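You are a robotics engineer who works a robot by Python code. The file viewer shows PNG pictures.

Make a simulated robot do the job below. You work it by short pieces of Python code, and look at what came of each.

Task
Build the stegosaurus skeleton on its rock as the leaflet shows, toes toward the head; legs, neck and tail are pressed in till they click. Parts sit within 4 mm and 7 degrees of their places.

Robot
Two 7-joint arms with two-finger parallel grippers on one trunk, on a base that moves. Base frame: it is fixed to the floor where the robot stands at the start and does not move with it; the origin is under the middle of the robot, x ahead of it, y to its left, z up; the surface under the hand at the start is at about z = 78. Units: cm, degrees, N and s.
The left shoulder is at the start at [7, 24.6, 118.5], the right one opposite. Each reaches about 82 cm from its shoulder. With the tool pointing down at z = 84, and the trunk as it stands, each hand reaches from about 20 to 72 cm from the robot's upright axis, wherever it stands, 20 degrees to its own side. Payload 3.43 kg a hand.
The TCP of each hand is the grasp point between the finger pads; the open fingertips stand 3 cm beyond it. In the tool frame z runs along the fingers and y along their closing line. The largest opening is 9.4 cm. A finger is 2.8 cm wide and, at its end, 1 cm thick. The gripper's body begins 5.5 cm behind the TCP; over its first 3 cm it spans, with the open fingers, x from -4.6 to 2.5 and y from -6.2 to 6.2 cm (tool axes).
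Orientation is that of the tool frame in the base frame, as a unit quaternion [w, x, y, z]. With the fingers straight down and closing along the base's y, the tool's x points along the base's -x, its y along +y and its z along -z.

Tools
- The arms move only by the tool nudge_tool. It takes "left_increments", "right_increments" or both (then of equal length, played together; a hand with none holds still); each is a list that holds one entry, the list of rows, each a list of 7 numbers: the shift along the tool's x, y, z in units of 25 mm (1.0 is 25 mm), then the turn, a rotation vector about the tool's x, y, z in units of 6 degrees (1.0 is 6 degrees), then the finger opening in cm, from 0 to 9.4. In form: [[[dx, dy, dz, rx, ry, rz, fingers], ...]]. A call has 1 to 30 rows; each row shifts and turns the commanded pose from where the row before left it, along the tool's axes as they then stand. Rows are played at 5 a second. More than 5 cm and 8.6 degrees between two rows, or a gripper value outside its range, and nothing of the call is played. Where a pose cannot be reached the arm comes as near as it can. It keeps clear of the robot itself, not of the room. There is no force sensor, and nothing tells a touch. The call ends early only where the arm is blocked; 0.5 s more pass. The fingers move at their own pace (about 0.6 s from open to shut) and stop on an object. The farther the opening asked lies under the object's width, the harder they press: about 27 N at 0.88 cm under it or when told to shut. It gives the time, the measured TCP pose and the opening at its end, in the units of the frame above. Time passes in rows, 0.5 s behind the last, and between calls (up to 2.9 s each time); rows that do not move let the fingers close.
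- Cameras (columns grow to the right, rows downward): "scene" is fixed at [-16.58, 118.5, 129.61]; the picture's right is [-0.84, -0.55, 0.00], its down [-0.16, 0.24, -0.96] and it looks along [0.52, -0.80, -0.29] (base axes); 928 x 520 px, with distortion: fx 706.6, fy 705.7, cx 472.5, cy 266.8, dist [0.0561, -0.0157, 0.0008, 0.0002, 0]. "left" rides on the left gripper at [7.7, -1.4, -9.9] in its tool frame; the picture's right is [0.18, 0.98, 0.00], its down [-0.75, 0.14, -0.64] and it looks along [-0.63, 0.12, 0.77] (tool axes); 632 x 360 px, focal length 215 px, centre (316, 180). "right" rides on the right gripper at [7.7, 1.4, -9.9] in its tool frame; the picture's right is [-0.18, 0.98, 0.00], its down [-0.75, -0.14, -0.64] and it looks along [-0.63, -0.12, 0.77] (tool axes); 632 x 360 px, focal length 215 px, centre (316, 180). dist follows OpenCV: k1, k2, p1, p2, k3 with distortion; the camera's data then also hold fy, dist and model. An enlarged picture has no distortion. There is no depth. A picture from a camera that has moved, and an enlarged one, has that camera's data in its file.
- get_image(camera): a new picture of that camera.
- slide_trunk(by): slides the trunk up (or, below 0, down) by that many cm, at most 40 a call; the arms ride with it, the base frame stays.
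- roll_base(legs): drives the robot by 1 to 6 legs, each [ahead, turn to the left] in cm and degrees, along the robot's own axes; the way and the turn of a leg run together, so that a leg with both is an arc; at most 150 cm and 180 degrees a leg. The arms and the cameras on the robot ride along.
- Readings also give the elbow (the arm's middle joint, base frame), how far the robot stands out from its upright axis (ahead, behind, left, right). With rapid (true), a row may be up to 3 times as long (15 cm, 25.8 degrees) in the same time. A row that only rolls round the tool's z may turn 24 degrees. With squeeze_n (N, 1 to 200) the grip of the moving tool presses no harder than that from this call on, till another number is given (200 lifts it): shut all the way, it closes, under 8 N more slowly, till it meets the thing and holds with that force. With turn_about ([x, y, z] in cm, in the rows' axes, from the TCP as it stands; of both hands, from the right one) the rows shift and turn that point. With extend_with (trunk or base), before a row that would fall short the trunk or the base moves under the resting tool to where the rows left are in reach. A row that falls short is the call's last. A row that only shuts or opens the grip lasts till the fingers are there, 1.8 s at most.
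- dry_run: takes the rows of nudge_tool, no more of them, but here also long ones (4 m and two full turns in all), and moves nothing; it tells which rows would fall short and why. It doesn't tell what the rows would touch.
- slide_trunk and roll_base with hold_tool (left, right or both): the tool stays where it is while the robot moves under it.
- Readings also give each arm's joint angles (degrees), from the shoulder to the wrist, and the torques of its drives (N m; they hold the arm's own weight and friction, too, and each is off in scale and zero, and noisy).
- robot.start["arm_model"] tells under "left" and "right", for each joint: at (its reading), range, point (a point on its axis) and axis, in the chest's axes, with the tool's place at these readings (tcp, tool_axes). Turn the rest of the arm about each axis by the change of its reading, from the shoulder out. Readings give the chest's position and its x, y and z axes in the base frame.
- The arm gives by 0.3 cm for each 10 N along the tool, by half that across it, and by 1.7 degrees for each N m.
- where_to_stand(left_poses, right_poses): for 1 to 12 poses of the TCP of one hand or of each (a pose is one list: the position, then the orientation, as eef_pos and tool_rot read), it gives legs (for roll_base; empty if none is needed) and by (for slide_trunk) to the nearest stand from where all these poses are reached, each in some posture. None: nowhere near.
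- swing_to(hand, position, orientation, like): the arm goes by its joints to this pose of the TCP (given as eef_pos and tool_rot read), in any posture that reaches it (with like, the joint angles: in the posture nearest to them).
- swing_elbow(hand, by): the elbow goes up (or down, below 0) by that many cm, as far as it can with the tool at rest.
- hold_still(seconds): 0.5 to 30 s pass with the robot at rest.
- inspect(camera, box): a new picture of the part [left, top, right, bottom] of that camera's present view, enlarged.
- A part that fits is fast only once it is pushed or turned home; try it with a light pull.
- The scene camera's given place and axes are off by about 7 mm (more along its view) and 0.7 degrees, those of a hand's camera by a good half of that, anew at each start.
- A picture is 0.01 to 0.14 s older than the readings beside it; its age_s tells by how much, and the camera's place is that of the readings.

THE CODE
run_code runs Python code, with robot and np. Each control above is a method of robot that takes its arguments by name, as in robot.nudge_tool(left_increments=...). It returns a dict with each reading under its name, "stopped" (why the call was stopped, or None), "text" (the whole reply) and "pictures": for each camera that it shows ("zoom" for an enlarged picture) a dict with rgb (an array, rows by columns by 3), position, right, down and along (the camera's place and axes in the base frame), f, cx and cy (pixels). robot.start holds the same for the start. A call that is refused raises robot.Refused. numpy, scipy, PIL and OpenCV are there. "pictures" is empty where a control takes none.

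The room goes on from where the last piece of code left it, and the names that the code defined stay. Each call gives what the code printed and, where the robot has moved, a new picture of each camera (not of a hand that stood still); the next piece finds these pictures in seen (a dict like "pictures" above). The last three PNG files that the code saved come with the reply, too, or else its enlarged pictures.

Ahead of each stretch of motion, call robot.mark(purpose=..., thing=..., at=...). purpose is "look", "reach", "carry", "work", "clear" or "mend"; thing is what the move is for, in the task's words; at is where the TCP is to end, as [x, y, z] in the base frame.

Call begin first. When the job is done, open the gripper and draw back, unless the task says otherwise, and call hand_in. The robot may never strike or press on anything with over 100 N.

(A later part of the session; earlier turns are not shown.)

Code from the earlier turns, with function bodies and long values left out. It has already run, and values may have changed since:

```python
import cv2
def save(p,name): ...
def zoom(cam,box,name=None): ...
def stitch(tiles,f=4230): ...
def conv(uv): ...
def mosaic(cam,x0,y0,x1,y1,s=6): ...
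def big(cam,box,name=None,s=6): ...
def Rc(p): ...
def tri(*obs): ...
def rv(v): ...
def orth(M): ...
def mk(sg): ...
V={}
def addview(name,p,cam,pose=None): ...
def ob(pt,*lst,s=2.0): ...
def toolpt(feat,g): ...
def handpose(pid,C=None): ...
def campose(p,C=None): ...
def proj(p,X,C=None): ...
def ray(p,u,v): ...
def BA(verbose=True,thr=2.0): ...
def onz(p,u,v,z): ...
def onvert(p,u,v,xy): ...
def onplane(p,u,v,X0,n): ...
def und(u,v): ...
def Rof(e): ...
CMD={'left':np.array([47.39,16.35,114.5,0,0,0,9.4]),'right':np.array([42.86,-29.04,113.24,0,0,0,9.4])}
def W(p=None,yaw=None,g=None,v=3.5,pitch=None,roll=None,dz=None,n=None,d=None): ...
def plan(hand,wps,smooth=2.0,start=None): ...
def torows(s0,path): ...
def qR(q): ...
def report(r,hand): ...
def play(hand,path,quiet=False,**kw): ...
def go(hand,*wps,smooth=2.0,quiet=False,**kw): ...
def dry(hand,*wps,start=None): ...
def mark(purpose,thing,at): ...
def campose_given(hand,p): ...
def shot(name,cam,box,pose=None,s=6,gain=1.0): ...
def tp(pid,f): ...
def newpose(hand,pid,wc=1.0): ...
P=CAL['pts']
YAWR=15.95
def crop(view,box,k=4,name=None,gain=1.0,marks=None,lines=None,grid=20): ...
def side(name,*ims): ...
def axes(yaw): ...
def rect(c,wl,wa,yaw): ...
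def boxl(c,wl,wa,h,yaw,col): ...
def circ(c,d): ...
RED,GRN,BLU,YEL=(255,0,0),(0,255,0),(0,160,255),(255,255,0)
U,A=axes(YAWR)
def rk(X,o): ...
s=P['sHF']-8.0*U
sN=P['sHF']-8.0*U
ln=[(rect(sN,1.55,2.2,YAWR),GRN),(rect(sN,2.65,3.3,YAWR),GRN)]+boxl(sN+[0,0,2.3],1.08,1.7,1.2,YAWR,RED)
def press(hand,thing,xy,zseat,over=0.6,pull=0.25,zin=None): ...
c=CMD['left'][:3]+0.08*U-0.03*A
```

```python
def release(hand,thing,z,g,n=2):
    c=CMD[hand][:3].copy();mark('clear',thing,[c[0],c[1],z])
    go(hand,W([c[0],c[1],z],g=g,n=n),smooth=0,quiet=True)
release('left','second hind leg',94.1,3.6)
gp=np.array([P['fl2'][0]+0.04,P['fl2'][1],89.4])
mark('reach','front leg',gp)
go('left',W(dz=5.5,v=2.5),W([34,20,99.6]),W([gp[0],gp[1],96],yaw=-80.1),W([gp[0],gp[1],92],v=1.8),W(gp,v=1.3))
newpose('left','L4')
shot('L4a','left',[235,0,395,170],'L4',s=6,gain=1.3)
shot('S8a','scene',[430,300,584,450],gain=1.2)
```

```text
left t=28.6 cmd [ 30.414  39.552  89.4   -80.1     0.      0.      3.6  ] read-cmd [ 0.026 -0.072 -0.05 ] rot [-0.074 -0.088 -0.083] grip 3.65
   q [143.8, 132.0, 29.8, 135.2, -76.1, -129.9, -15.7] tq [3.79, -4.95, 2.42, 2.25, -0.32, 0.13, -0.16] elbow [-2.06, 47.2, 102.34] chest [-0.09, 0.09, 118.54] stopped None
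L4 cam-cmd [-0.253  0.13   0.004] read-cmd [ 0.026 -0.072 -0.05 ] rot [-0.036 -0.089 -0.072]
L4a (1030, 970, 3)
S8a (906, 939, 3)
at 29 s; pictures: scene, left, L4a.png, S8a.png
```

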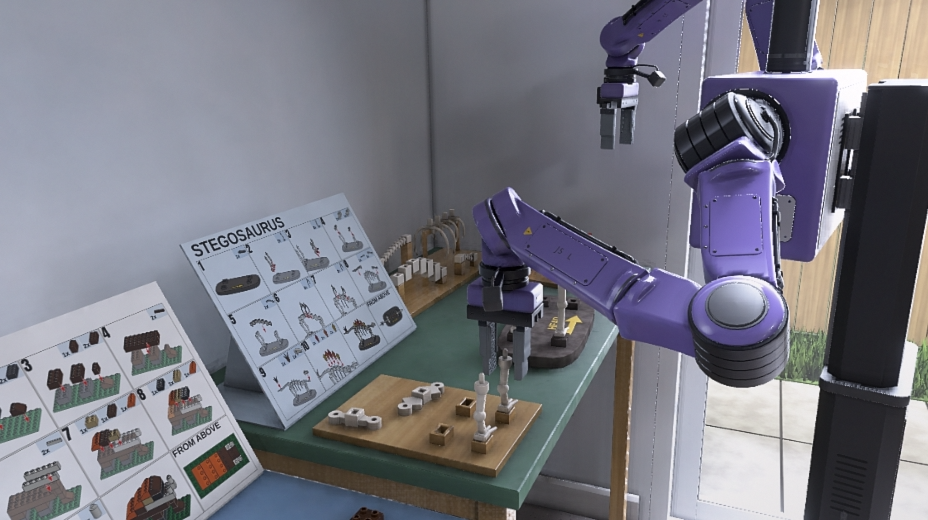

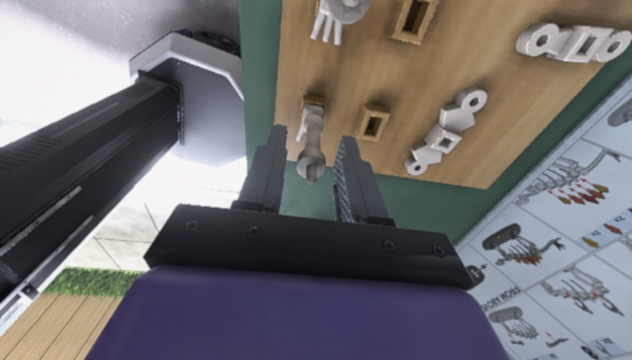

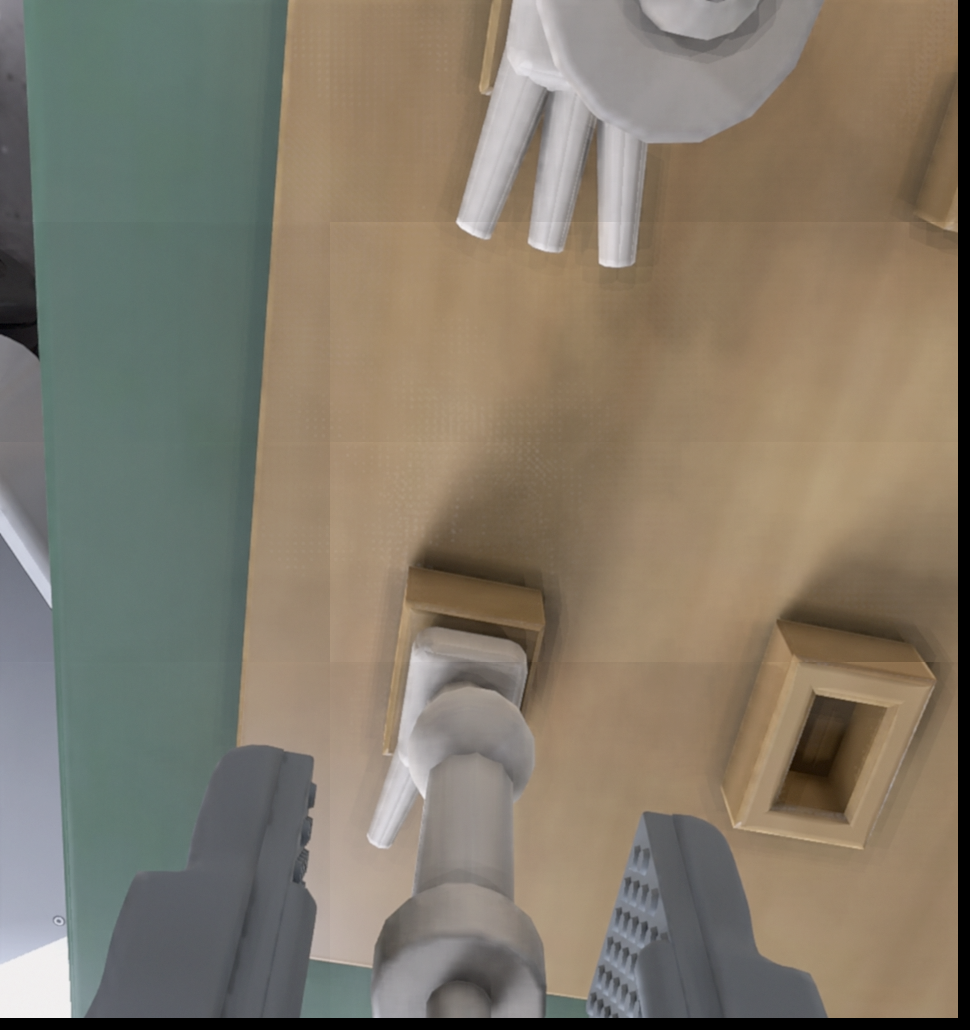

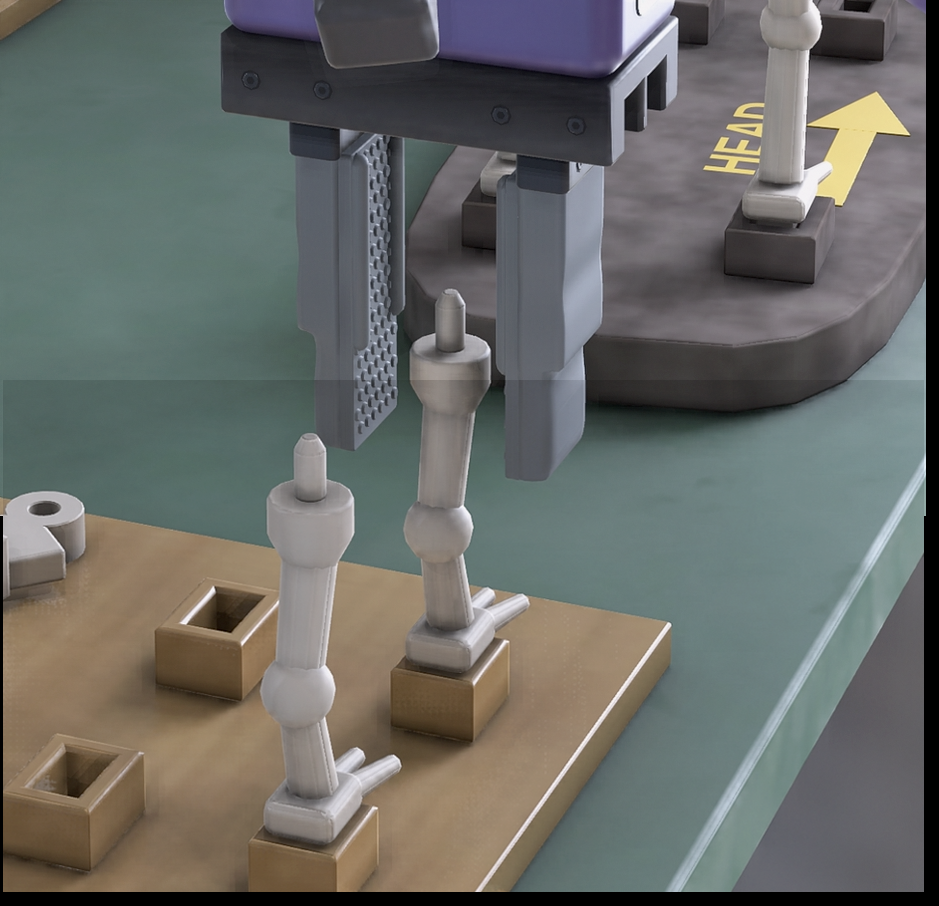

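```python
def cropat(view,X,hw,hh,k=4,**kw):
    u,v=proj(V[view],X);return crop(view,[max(0,u-hw),max(0,v-hh),u+hw,v+hh],k,**kw)
side('c',cropat('S7b',sN,70,70,gain=1.5),cropat('S8a',sN,70,70,gain=1.5),cropat('S7b',P['sHF'],70,70,gain=1.5))
print(onvert(V['S7b'],551,85,sN),onvert(V['S7b'],283,65,P['sHF']))
```

```text
[35.205 12.286 94.902] [42.874 14.476 94.903]
at 29 s; pictures: c.png
```

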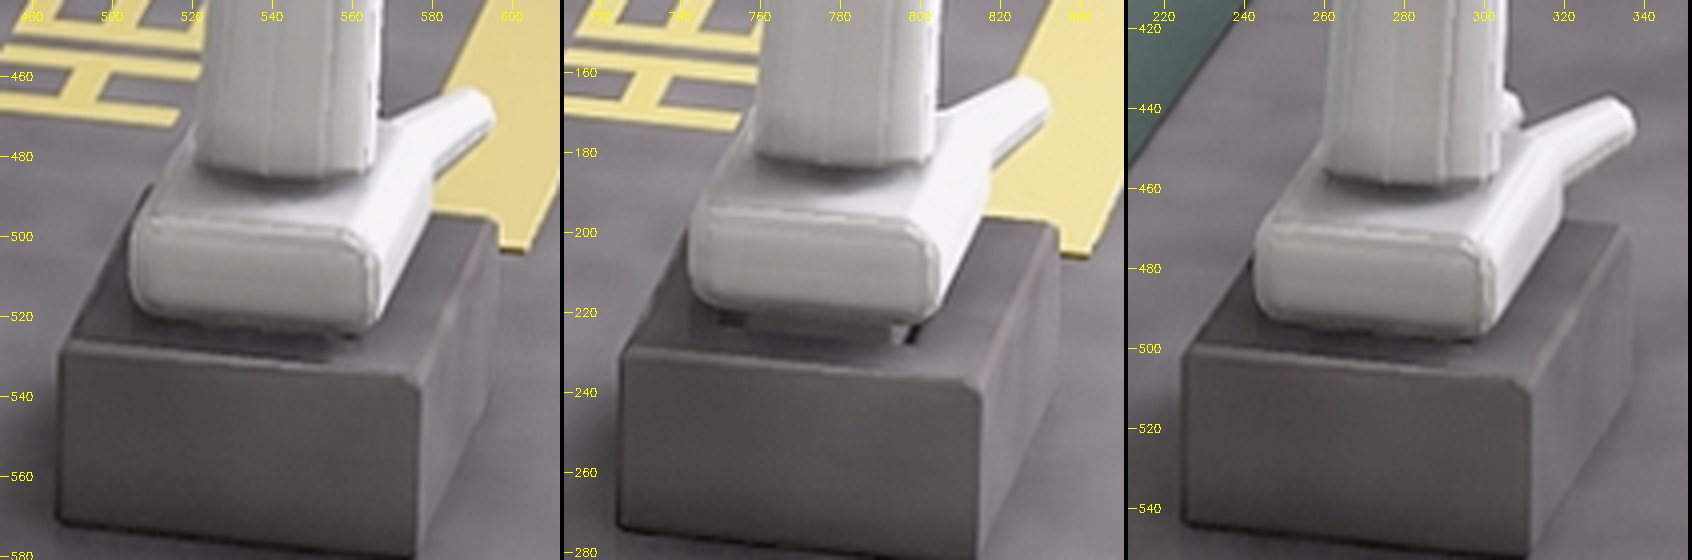

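```python
gp=np.array([35.20,12.25,94.25])
mark('mend','second hind leg',gp)
go('left',W(dz=6.5,v=2.5),W([33.5,21,100]),W([gp[0],gp[1],100],yaw=YAWR-90),W([gp[0],gp[1],97],v=1.8),W(gp,v=1.3))
newpose('left','L5')
shot('L5a','left',[260,40,450,210],'L5',s=6,gain=1.3)
shot('S9b','scene',[470,220,624,370],gain=1.3)
side('c',cropat('S9b',sN,70,70,gain=1.5),cropat('S9b',P['sHF'],70,70,gain=1.5))
```

```text
left t=32.5 cmd [ 35.2   12.25  94.25 -74.05   0.     0.     3.6 ] read-cmd [-0.09  0.02 -0.01] rot [ 0.092 -0.069 -0.171] grip 3.65
   q [127.7, 34.2, 44.6, 131.8, -61.2, -64.2, 24.8] tq [11.73, 0.52, 2.62, -3.05, -0.27, 0.27, -0.17] elbow [28.26, 39.21, 132.14] chest [0.07, 0.04, 118.47] stopped None
L5 cam-cmd [-0.064  0.109  0.096] read-cmd [-0.09  0.02 -0.01] rot [ 0.052 -0.1   -0.122]
L5a (1030, 1150, 3)
S9b (906, 938, 3)
at 32 s; pictures: scene, left, L5a.png, S9b.png, c.png
```

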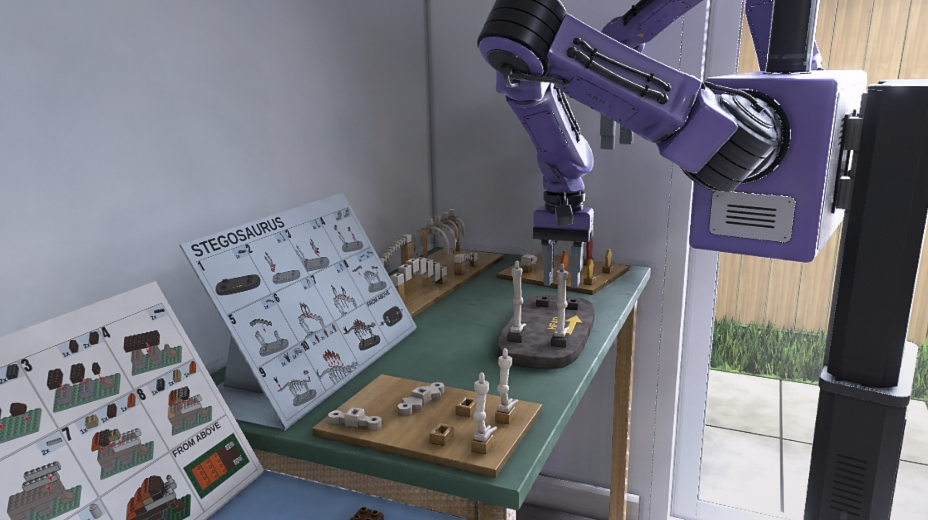

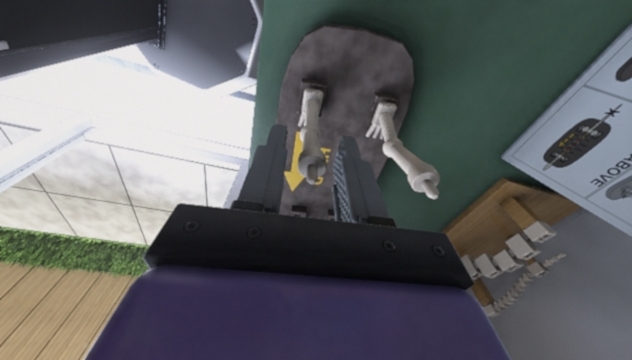

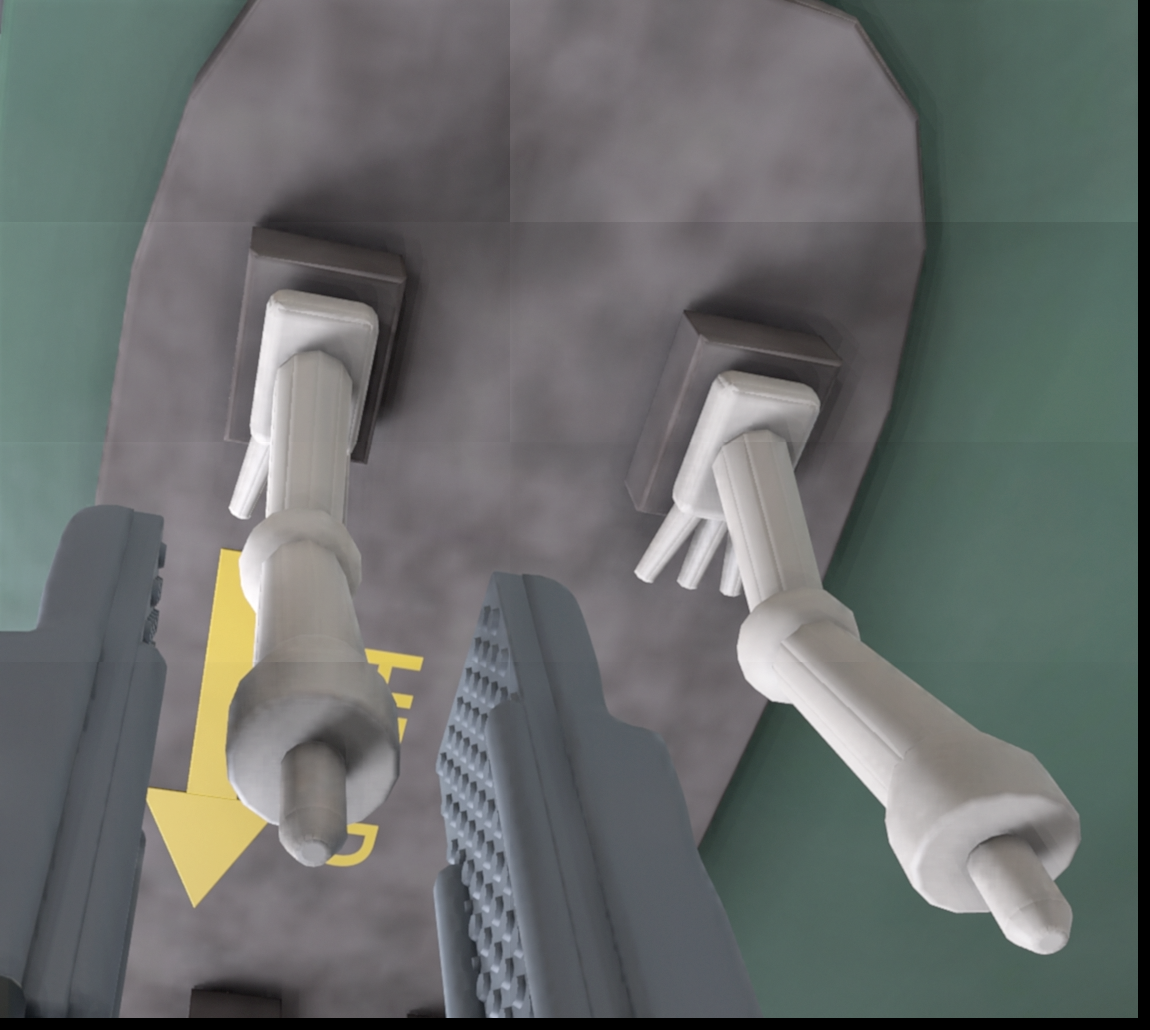

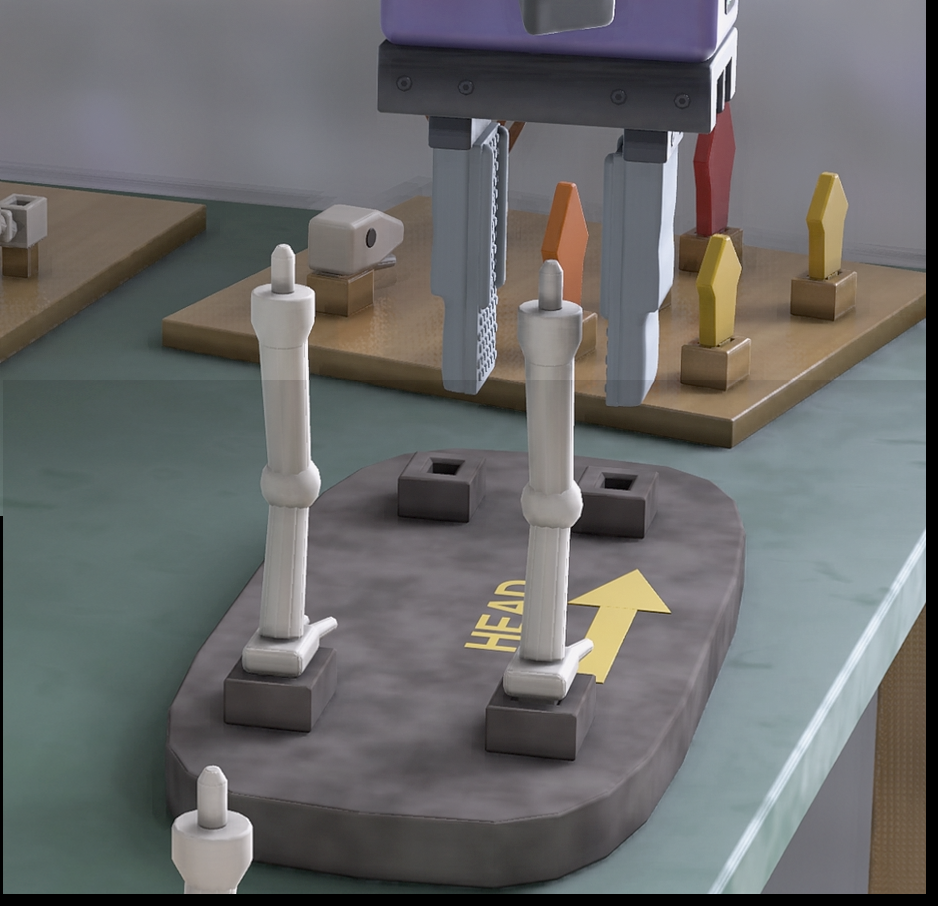

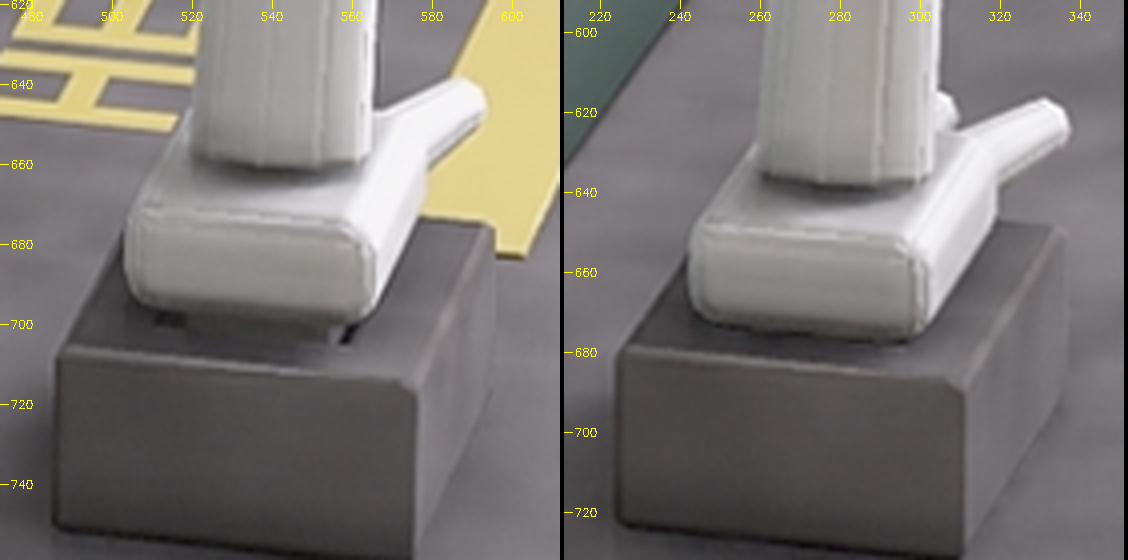

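```python
def shift(a,b,X,hw=40,hh=40):
    # pixel shift of the patch round world point X from view a to view b (same camera pose)
    pa,pb=V[a],V[b];ua=proj(pa,X);ub=proj(pb,X);s=pb['f']/pa['f']
    ga=cv2.getRectSubPix(cv2.cvtColor(pa['rgb'],cv2.COLOR_RGB2GRAY),(2*hw,2*hh),tuple(map(float,ua))).astype(np.float32)
    m=14;gb=cv2.getRectSubPix(cv2.cvtColor(pb['rgb'],cv2.COLOR_RGB2GRAY),(2*hw+2*m,2*hh+2*m),tuple(map(float,ub))).astype(np.float32)
    r=cv2.matchTemplate(gb,ga,cv2.TM_CCOEFF_NORMED);y,x=np.unravel_index(r.argmax(),r.shape)
    dx=dy=0
    if 0<x<2*m and 0<y<2*m:
        dx=0.5*(r[y,x-1]-r[y,x+1])/(r[y,x-1]-2*r[y,x]+r[y,x+1]);dy=0.5*(r[y-1,x]-r[y+1,x])/(r[y-1,x]-2*r[y,x]+r[y+1,x])
    return np.array([x-m+dx,y-m+dy,r.max()])
for v in ['S6b','S9b']: print(v,shift('S_rock',v,P['sFF']),shift('S_rock',v,P['sHF']-[0,0,1.3]-1.6*A,50,18),shift('S_far',v,P['eye']))
go('left',W(g=0,n=1),smooth=0)
go('left',W(dz=0.3,v=0.3),smooth=0)
shot('S10b','scene',[470,284,624,370],gain=1.3)
print(shift('S9b','S10b',sN+[0,0,6]),shift('S9b','S10b',sN-[0,0,1.3]-1.6*A,50,18))
```

```text
S6b [0.04  0.01  0.997] [ 0.146 -0.1    0.991] [-0.072 -0.035  0.989]
S9b [0.006 0.07  0.997] [-0.776 -0.11   0.989] [-0.041 -0.018  0.985]
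left t=33.2 cmd [ 35.2   12.25  94.25 -74.05   0.     0.     0.  ] read-cmd [-0.08  0.02 -0.03] rot [ 0.092 -0.069 -0.171] grip 1.73
   q [127.7, 34.2, 44.6, 131.7, -61.2, -64.2, 24.8] tq [12.15, 0.69, 2.76, -2.97, -0.22, 0.18, -0.19] elbow [28.26, 39.21, 132.14] chest [0.06, 0.04, 118.47] stopped None
left t=33.8 cmd [ 35.2   12.25  94.55 -74.05   0.     0.     0.  ] read-cmd [-0.02 -0.03  0.02] rot [ 0.092 -0.069 -0.171] grip 1.73
   q [126.9, 34.9, 45.4, 131.7, -61.4, -65.3, 25.2] tq [11.91, 1.13, 3.0, -3.06, -0.15, 0.06, -0.18] elbow [28.12, 39.37, 131.59] chest [-0.03, 0.05, 118.6] stopped None
S10b (528, 938, 3)
[ 0.428 -7.492  0.966] [-0.044  0.27   0.99 ]
at 34 s; pictures: scene, left, S10b.png
```

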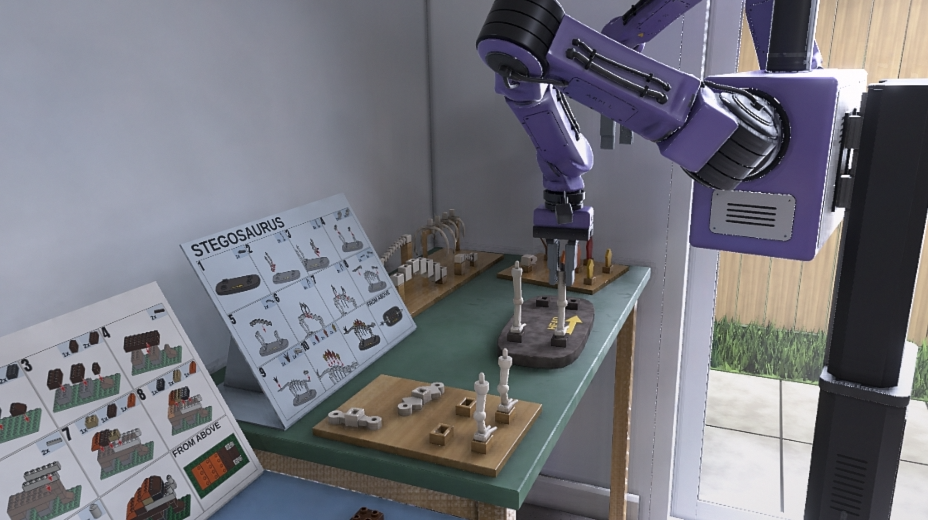

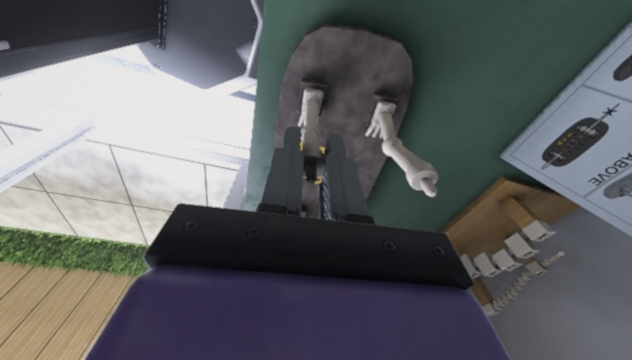

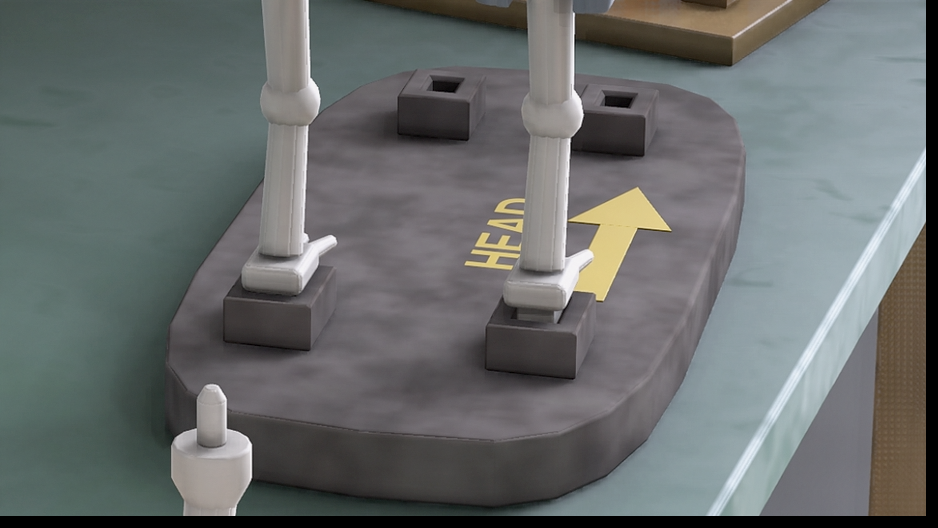

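```python
def press(hand,thing,xy,zseat,box,Xp,Xref,over=0.6,pull=0.15,zin=None,purpose='work',tag='a'):
    mark(purpose,thing,[xy[0],xy[1],zseat])
    zin=zin if zin is not None else zseat+1.4
    r=go(hand,W([xy[0],xy[1],zin],v=0.6),W([xy[0],xy[1],zseat+0.2],v=0.5),W([xy[0],xy[1],zseat-over],v=0.3),smooth=1)
    z1=r[hand+'_eef_pos'][2]
    addview('Pa',zoom('scene',box),'scene')
    if z1>zseat+0.3: print('NOT SEATED',z1);return False
    r=go(hand,W([xy[0],xy[1],zseat+pull],v=0.45),smooth=0)
    addview('Pb',zoom('scene',box),'scene')
    print('z pressed',z1,'z pulled',r[hand+'_eef_pos'][2],'shift part',shift('Pa','Pb',Xp,25,25),'ref',shift('Pa','Pb',Xref,40,18))
    return True
c=CMD['left'][:3].copy()
mark('mend','second hind leg',[c[0],c[1],95.7])
go('left',W([c[0],c[1],95.7],v=0.7),smooth=1,quiet=True)
BOXR=[470,284,624,370]
press('left','second hind leg',c,94.1,BOXR,sN+[0,0,0.6]-1.2*A,sN-[0,0,1.3]-1.6*A,zin=95.0,purpose='mend')
release('left','second hind leg',94.1,3.6)
addview('Pc',zoom('scene',BOXR),'scene')
print('after release',shift('Pa','Pc',sN+[0,0,0.6]-1.2*A,25,25))
side('c',*[cropat(v,sN,70,70,gain=1.5) for v in ['Pa','Pb','Pc']])
```

```text
left t=36.5 cmd [ 35.2   12.25  93.5  -74.05   0.     0.     0.  ] read-cmd [0.03 0.03 0.7 ] rot [ 0.045 -0.321 -0.102] grip 1.73
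   q [126.8, 34.1, 44.6, 131.5, -62.3, -64.1, 25.2] tq [8.0, -1.1, 0.47, -1.83, -0.24, 0.85, -0.13] elbow [28.34, 39.09, 131.72] chest [-0.08, 0.06, 118.62] stopped None
left t=37.3 cmd [ 35.2   12.25  94.25 -74.05   0.     0.     0.  ] read-cmd [ 0.05  0.04 -0.05] rot [ 0.022 -0.16  -0.102] grip 1.73
   q [127.2, 34.2, 44.5, 131.8, -62.1, -64.0, 25.2] tq [14.06, 0.87, 3.54, -3.4, -0.3, 0.19, -0.16] elbow [28.42, 39.3, 132.02] chest [-0.06, 0.07, 118.52] stopped None
z pressed 94.2 z pulled 94.2 shift part [-0.009 -0.047  0.999] ref [0.223 0.044 0.996]
after release [-0.045  0.001  1.   ]
at 38 s; pictures: scene, left, c.png
```

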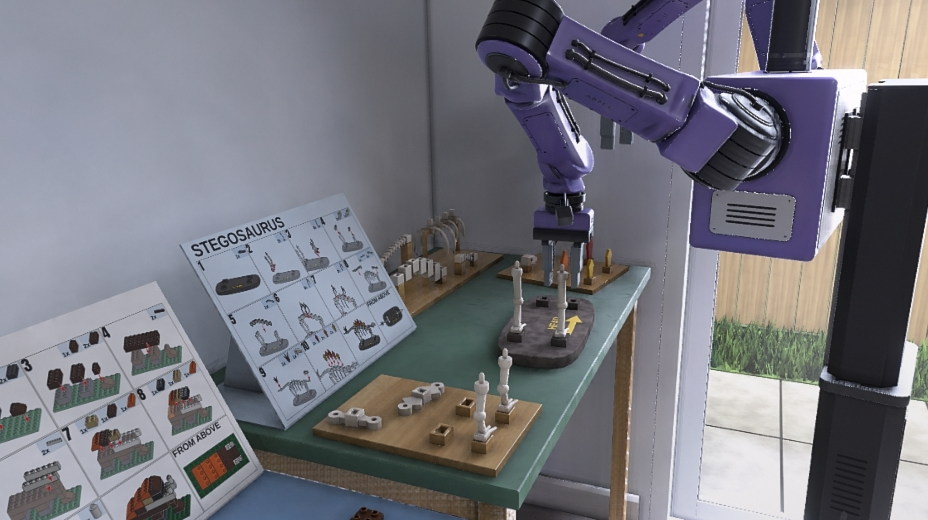

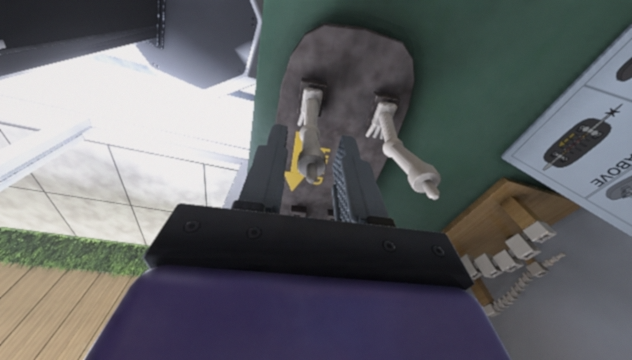

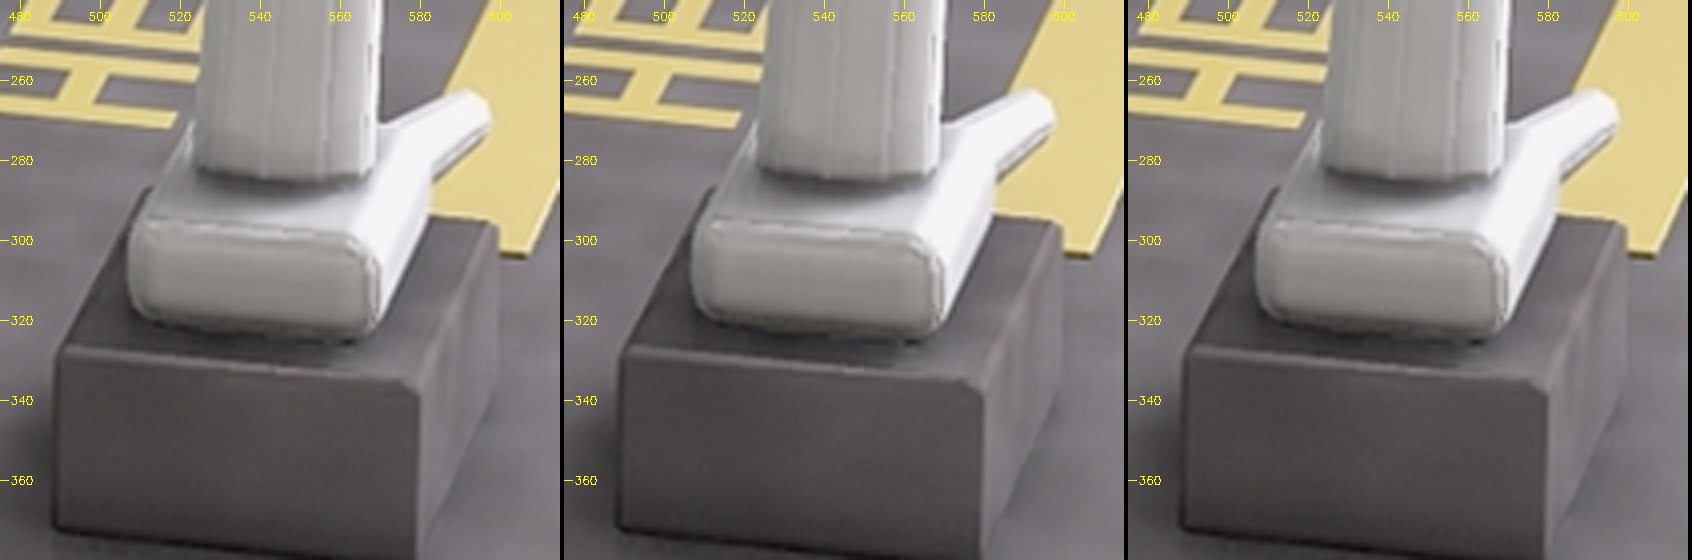

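```python
gp=np.array([P['fl2'][0]+0.04,P['fl2'][1],89.4])
mark('reach','front leg',gp)
go('left',W(dz=5.5,v=2.5),W([34,20,99.6]),W([gp[0],gp[1],96],yaw=-80.1),W([gp[0],gp[1],92],v=1.8),W(gp,v=1.3),quiet=True)
go('left',W(g=0,n=1),smooth=0)
mid=(P['sHF']+sN)/2
s=P['sFF'].copy()
mark('carry','front leg',[s[0],s[1],90.3])
a=mid-5*A;b=mid+5*A
go('left',W(dz=2,v=1.2),W(dz=4,v=2.5),W([a[0],a[1],100.5],yaw=YAWR-90),W([b[0],b[1],100.5]),W([s[0],s[1],95.5]),W([s[0],s[1]-0.05,92.6],v=1.5))
newpose('left','L6')
shot('L6a','left',[260,50,420,160],'L6',s=6,gain=1.3)
shot('S11b','scene',[470,220,624,370],gain=1.3)
print('hind near',shift('Pa','S11b',sN+[0,0,0.6]-1.2*A,25,25))
```

```text
left t=42.4 cmd [ 30.414  39.552  89.4   -80.1     0.      0.      0.   ] read-cmd [-0.024  0.048 -0.03 ] rot [-0.014  0.161 -0.083] grip 1.74
   q [143.2, 131.1, 29.8, 135.0, -76.6, -128.6, -16.1] tq [3.24, -4.95, 2.62, 1.89, -0.21, 0.15, -0.17] elbow [-1.51, 47.51, 102.75] chest [-0.1, 0.06, 118.56] stopped None
left t=47.3 cmd [ 47.159  -4.326  92.6   -74.05    0.      0.      0.   ] read-cmd [-0.009 -0.034 -0.06 ] rot [0.    0.    0.058] grip 1.74
   q [111.1, 0.6, 54.5, 85.3, -42.9, -70.0, 15.6] tq [16.32, 3.54, 2.97, -4.44, -0.32, 0.26, -0.21] elbow [34.55, 22.52, 127.33] chest [-0.1, 0.04, 118.54] stopped None
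L6 cam-cmd [-0.216  0.052  0.113] read-cmd [-0.009 -0.034 -0.06 ] rot [0.059 0.021 0.062]
L6a (670, 970, 3)
S11b (906, 938, 3)
hind near [ 0.134 -0.218  0.992]
at 47 s; pictures: scene, left, L6a.png, S11b.png
```

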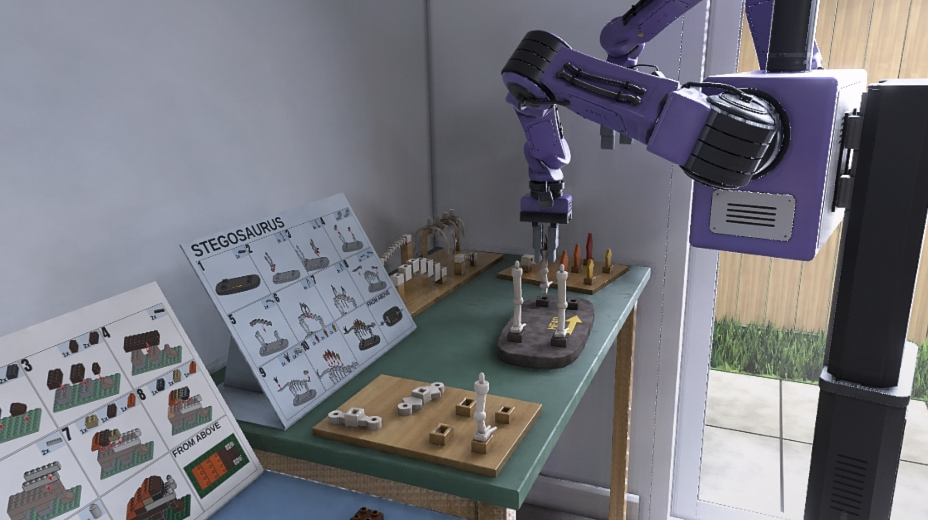

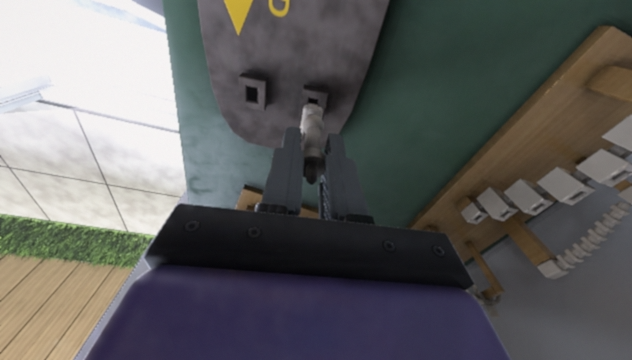

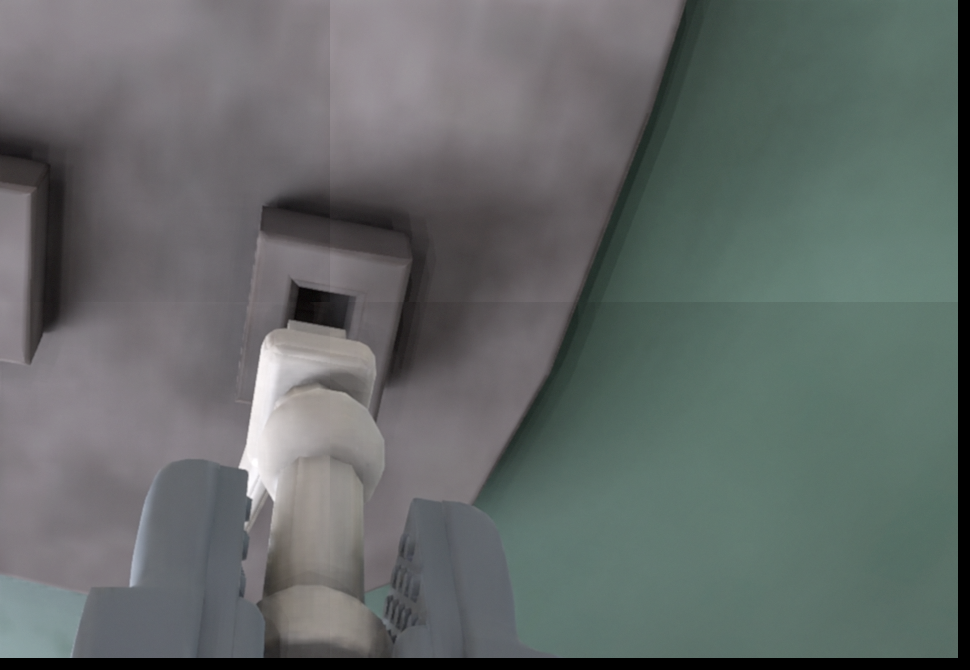

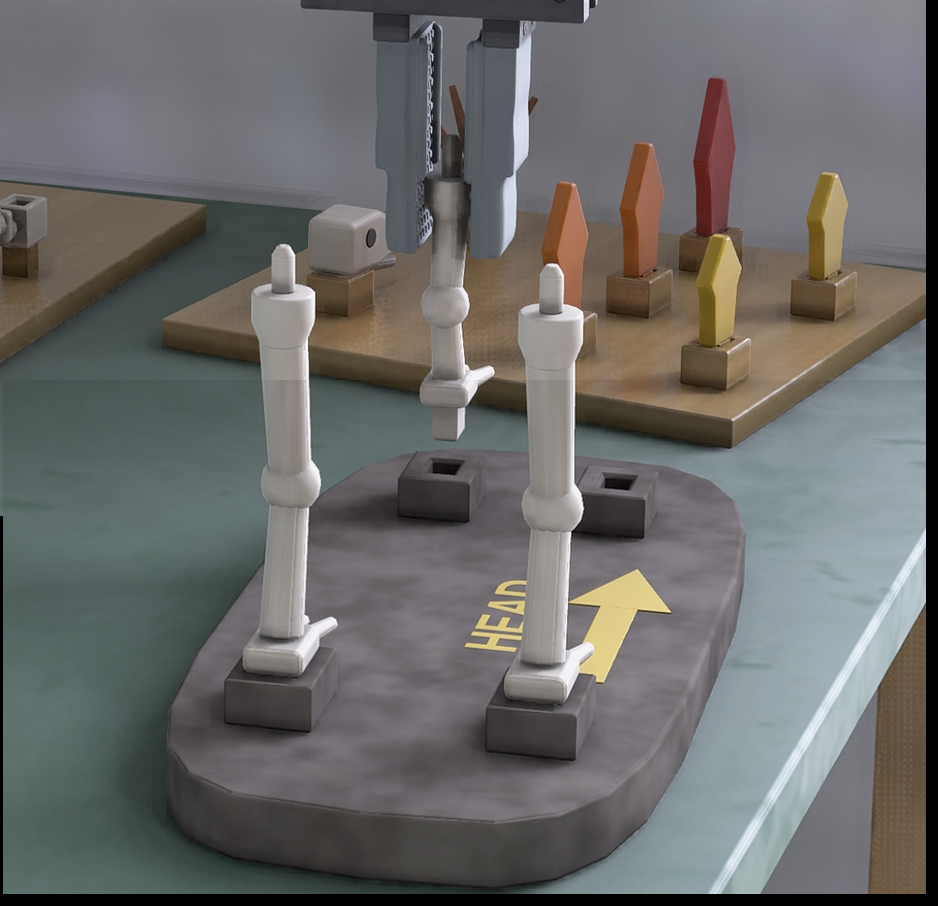

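```python
s=P['sFF']
for nm,o in dict(pegL=[(V['S11b'],432,438),(V['L6a'],346,331)],pegR=[(V['S11b'],457,440),(V['L6a'],289,320)]).items():
    X,e=tri(*o);print(nm,rk(X,s),e)
ln=[(rect(s,1.25,1.8,YAWR),GRN),(rect(s,2.45,3.0,YAWR),GRN)]+boxl(s+[0,0,2.35],0.88,1.4,1.2,YAWR,RED)
side('c',crop('S11b',[380,350,510,540],5,lines=ln,gain=1.3),crop('L6a',[220,180,430,440],3,lines=ln))
# fingers-near views of the spine and tail from this passing pose
shot('L6b','left',[440,90,632,320],'L6',s=5,gain=1.3)
```

```text
pegL [ 0.331 -0.611  1.187] [0.02, 0.02]
pegR [-0.563 -0.628  1.2  ] [0.0, 0.0]
L6b (1160, 970, 3)
at 47 s; pictures: c.png, L6b.png
```

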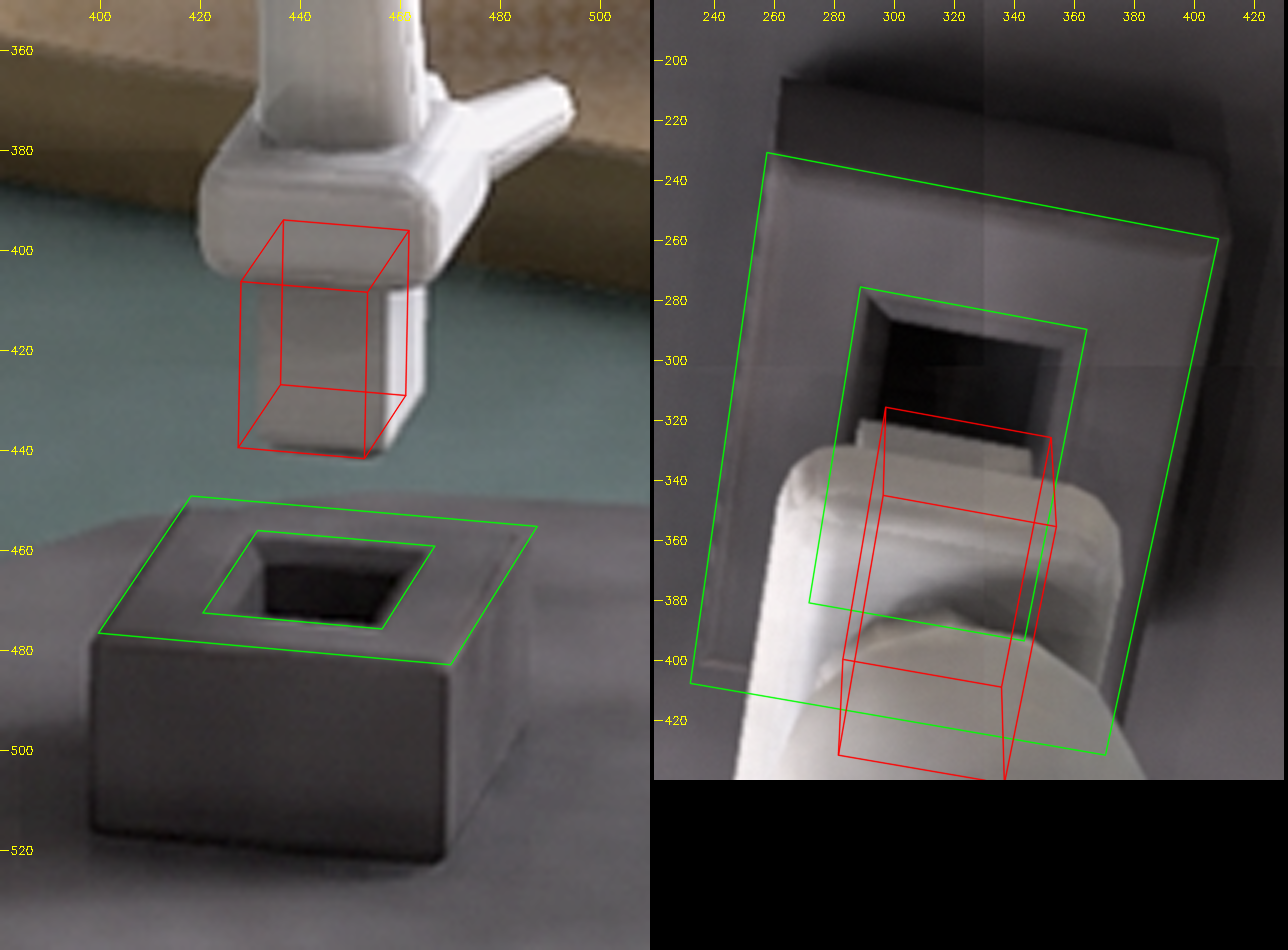

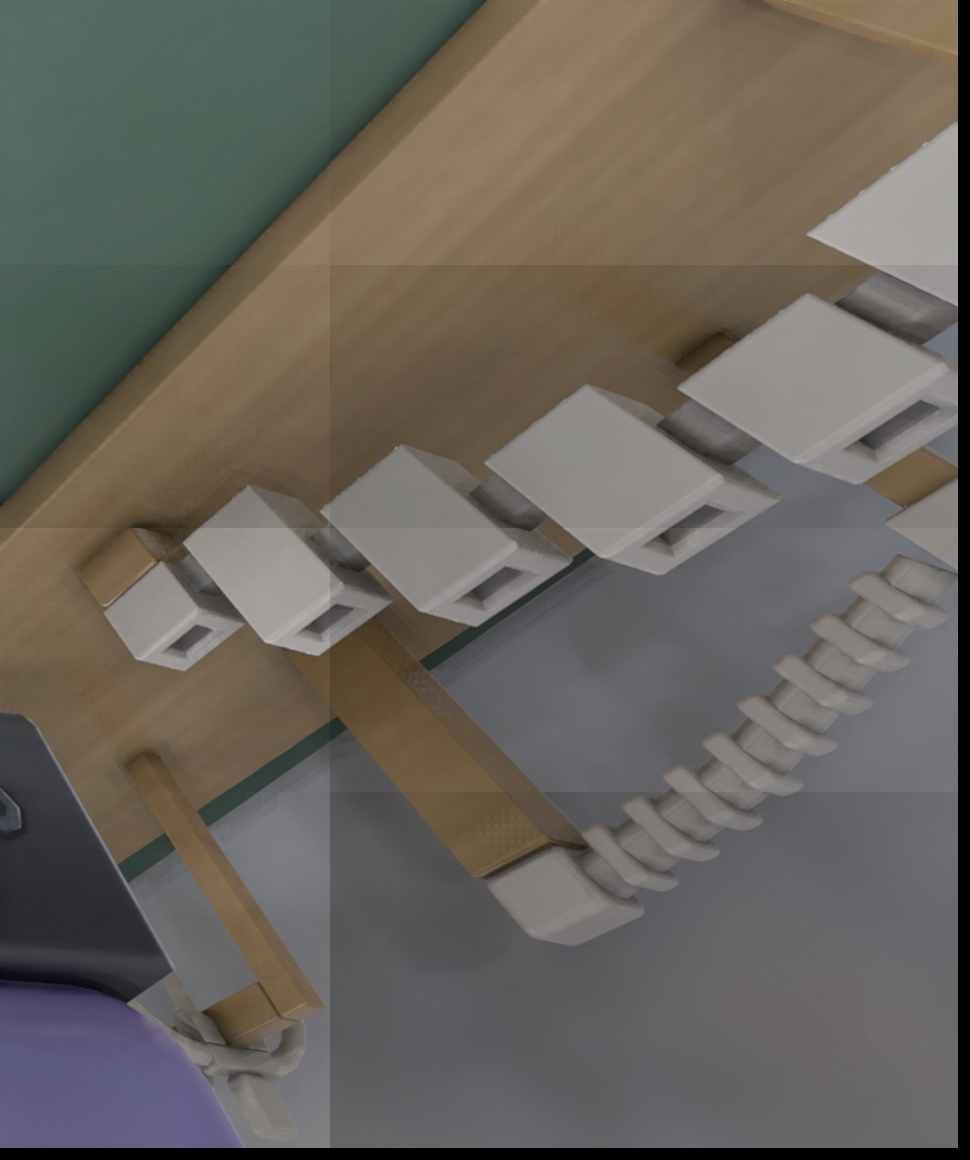

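```python
c=CMD['left'][:3]+0.13*U-0.02*A
s=P['sFF']
BOXF=[470,250,624,336]
ok=press('left','front leg',c,90.3,BOXF,s+[0,0,0.6]-1.0*A,s-[0,0,1.3]-1.5*A)
if ok:
    release('left','front leg',90.3,3.6)
    addview('Pc',zoom('scene',BOXF),'scene')
    print('after release',shift('Pa','Pc',s+[0,0,0.6]-1.0*A,25,25))
    side('c',*[cropat(v,s,70,70,gain=1.5) for v in ['Pa','Pb','Pc']])
```

```text
left t=49.2 cmd [ 47.279  -4.271  89.7   -74.05    0.      0.      0.   ] read-cmd [-0.049  0.071  0.51 ] rot [-0.069 -0.091  0.31 ] grip 1.74
   q [108.0, 0.0, 53.6, 83.8, -45.6, -68.3, 15.3] tq [12.86, 2.02, 1.03, -2.83, -0.32, 0.56, -0.18] elbow [35.09, 22.27, 125.85] chest [-0.13, -0.01, 118.45] stopped None
left t=49.8 cmd [ 47.279  -4.271  90.45  -74.05    0.      0.      0.   ] read-cmd [-0.039  0.081 -0.24 ] rot [ 0.022 -0.161  0.15 ] grip 1.74
   q [108.4, 0.0, 53.5, 84.3, -45.5, -68.1, 15.4] tq [18.96, 4.06, 3.58, -4.76, -0.23, 0.21, -0.18] elbow [35.07, 22.31, 125.74] chest [0.02, 0.01, 118.32] stopped None
z pressed 90.21 z pulled 90.21 shift part [-0.01  -0.044  0.999] ref [0.04  0.092 0.998]
after release [0.026 0.046 0.998]
at 51 s; pictures: scene, left, c.png
```

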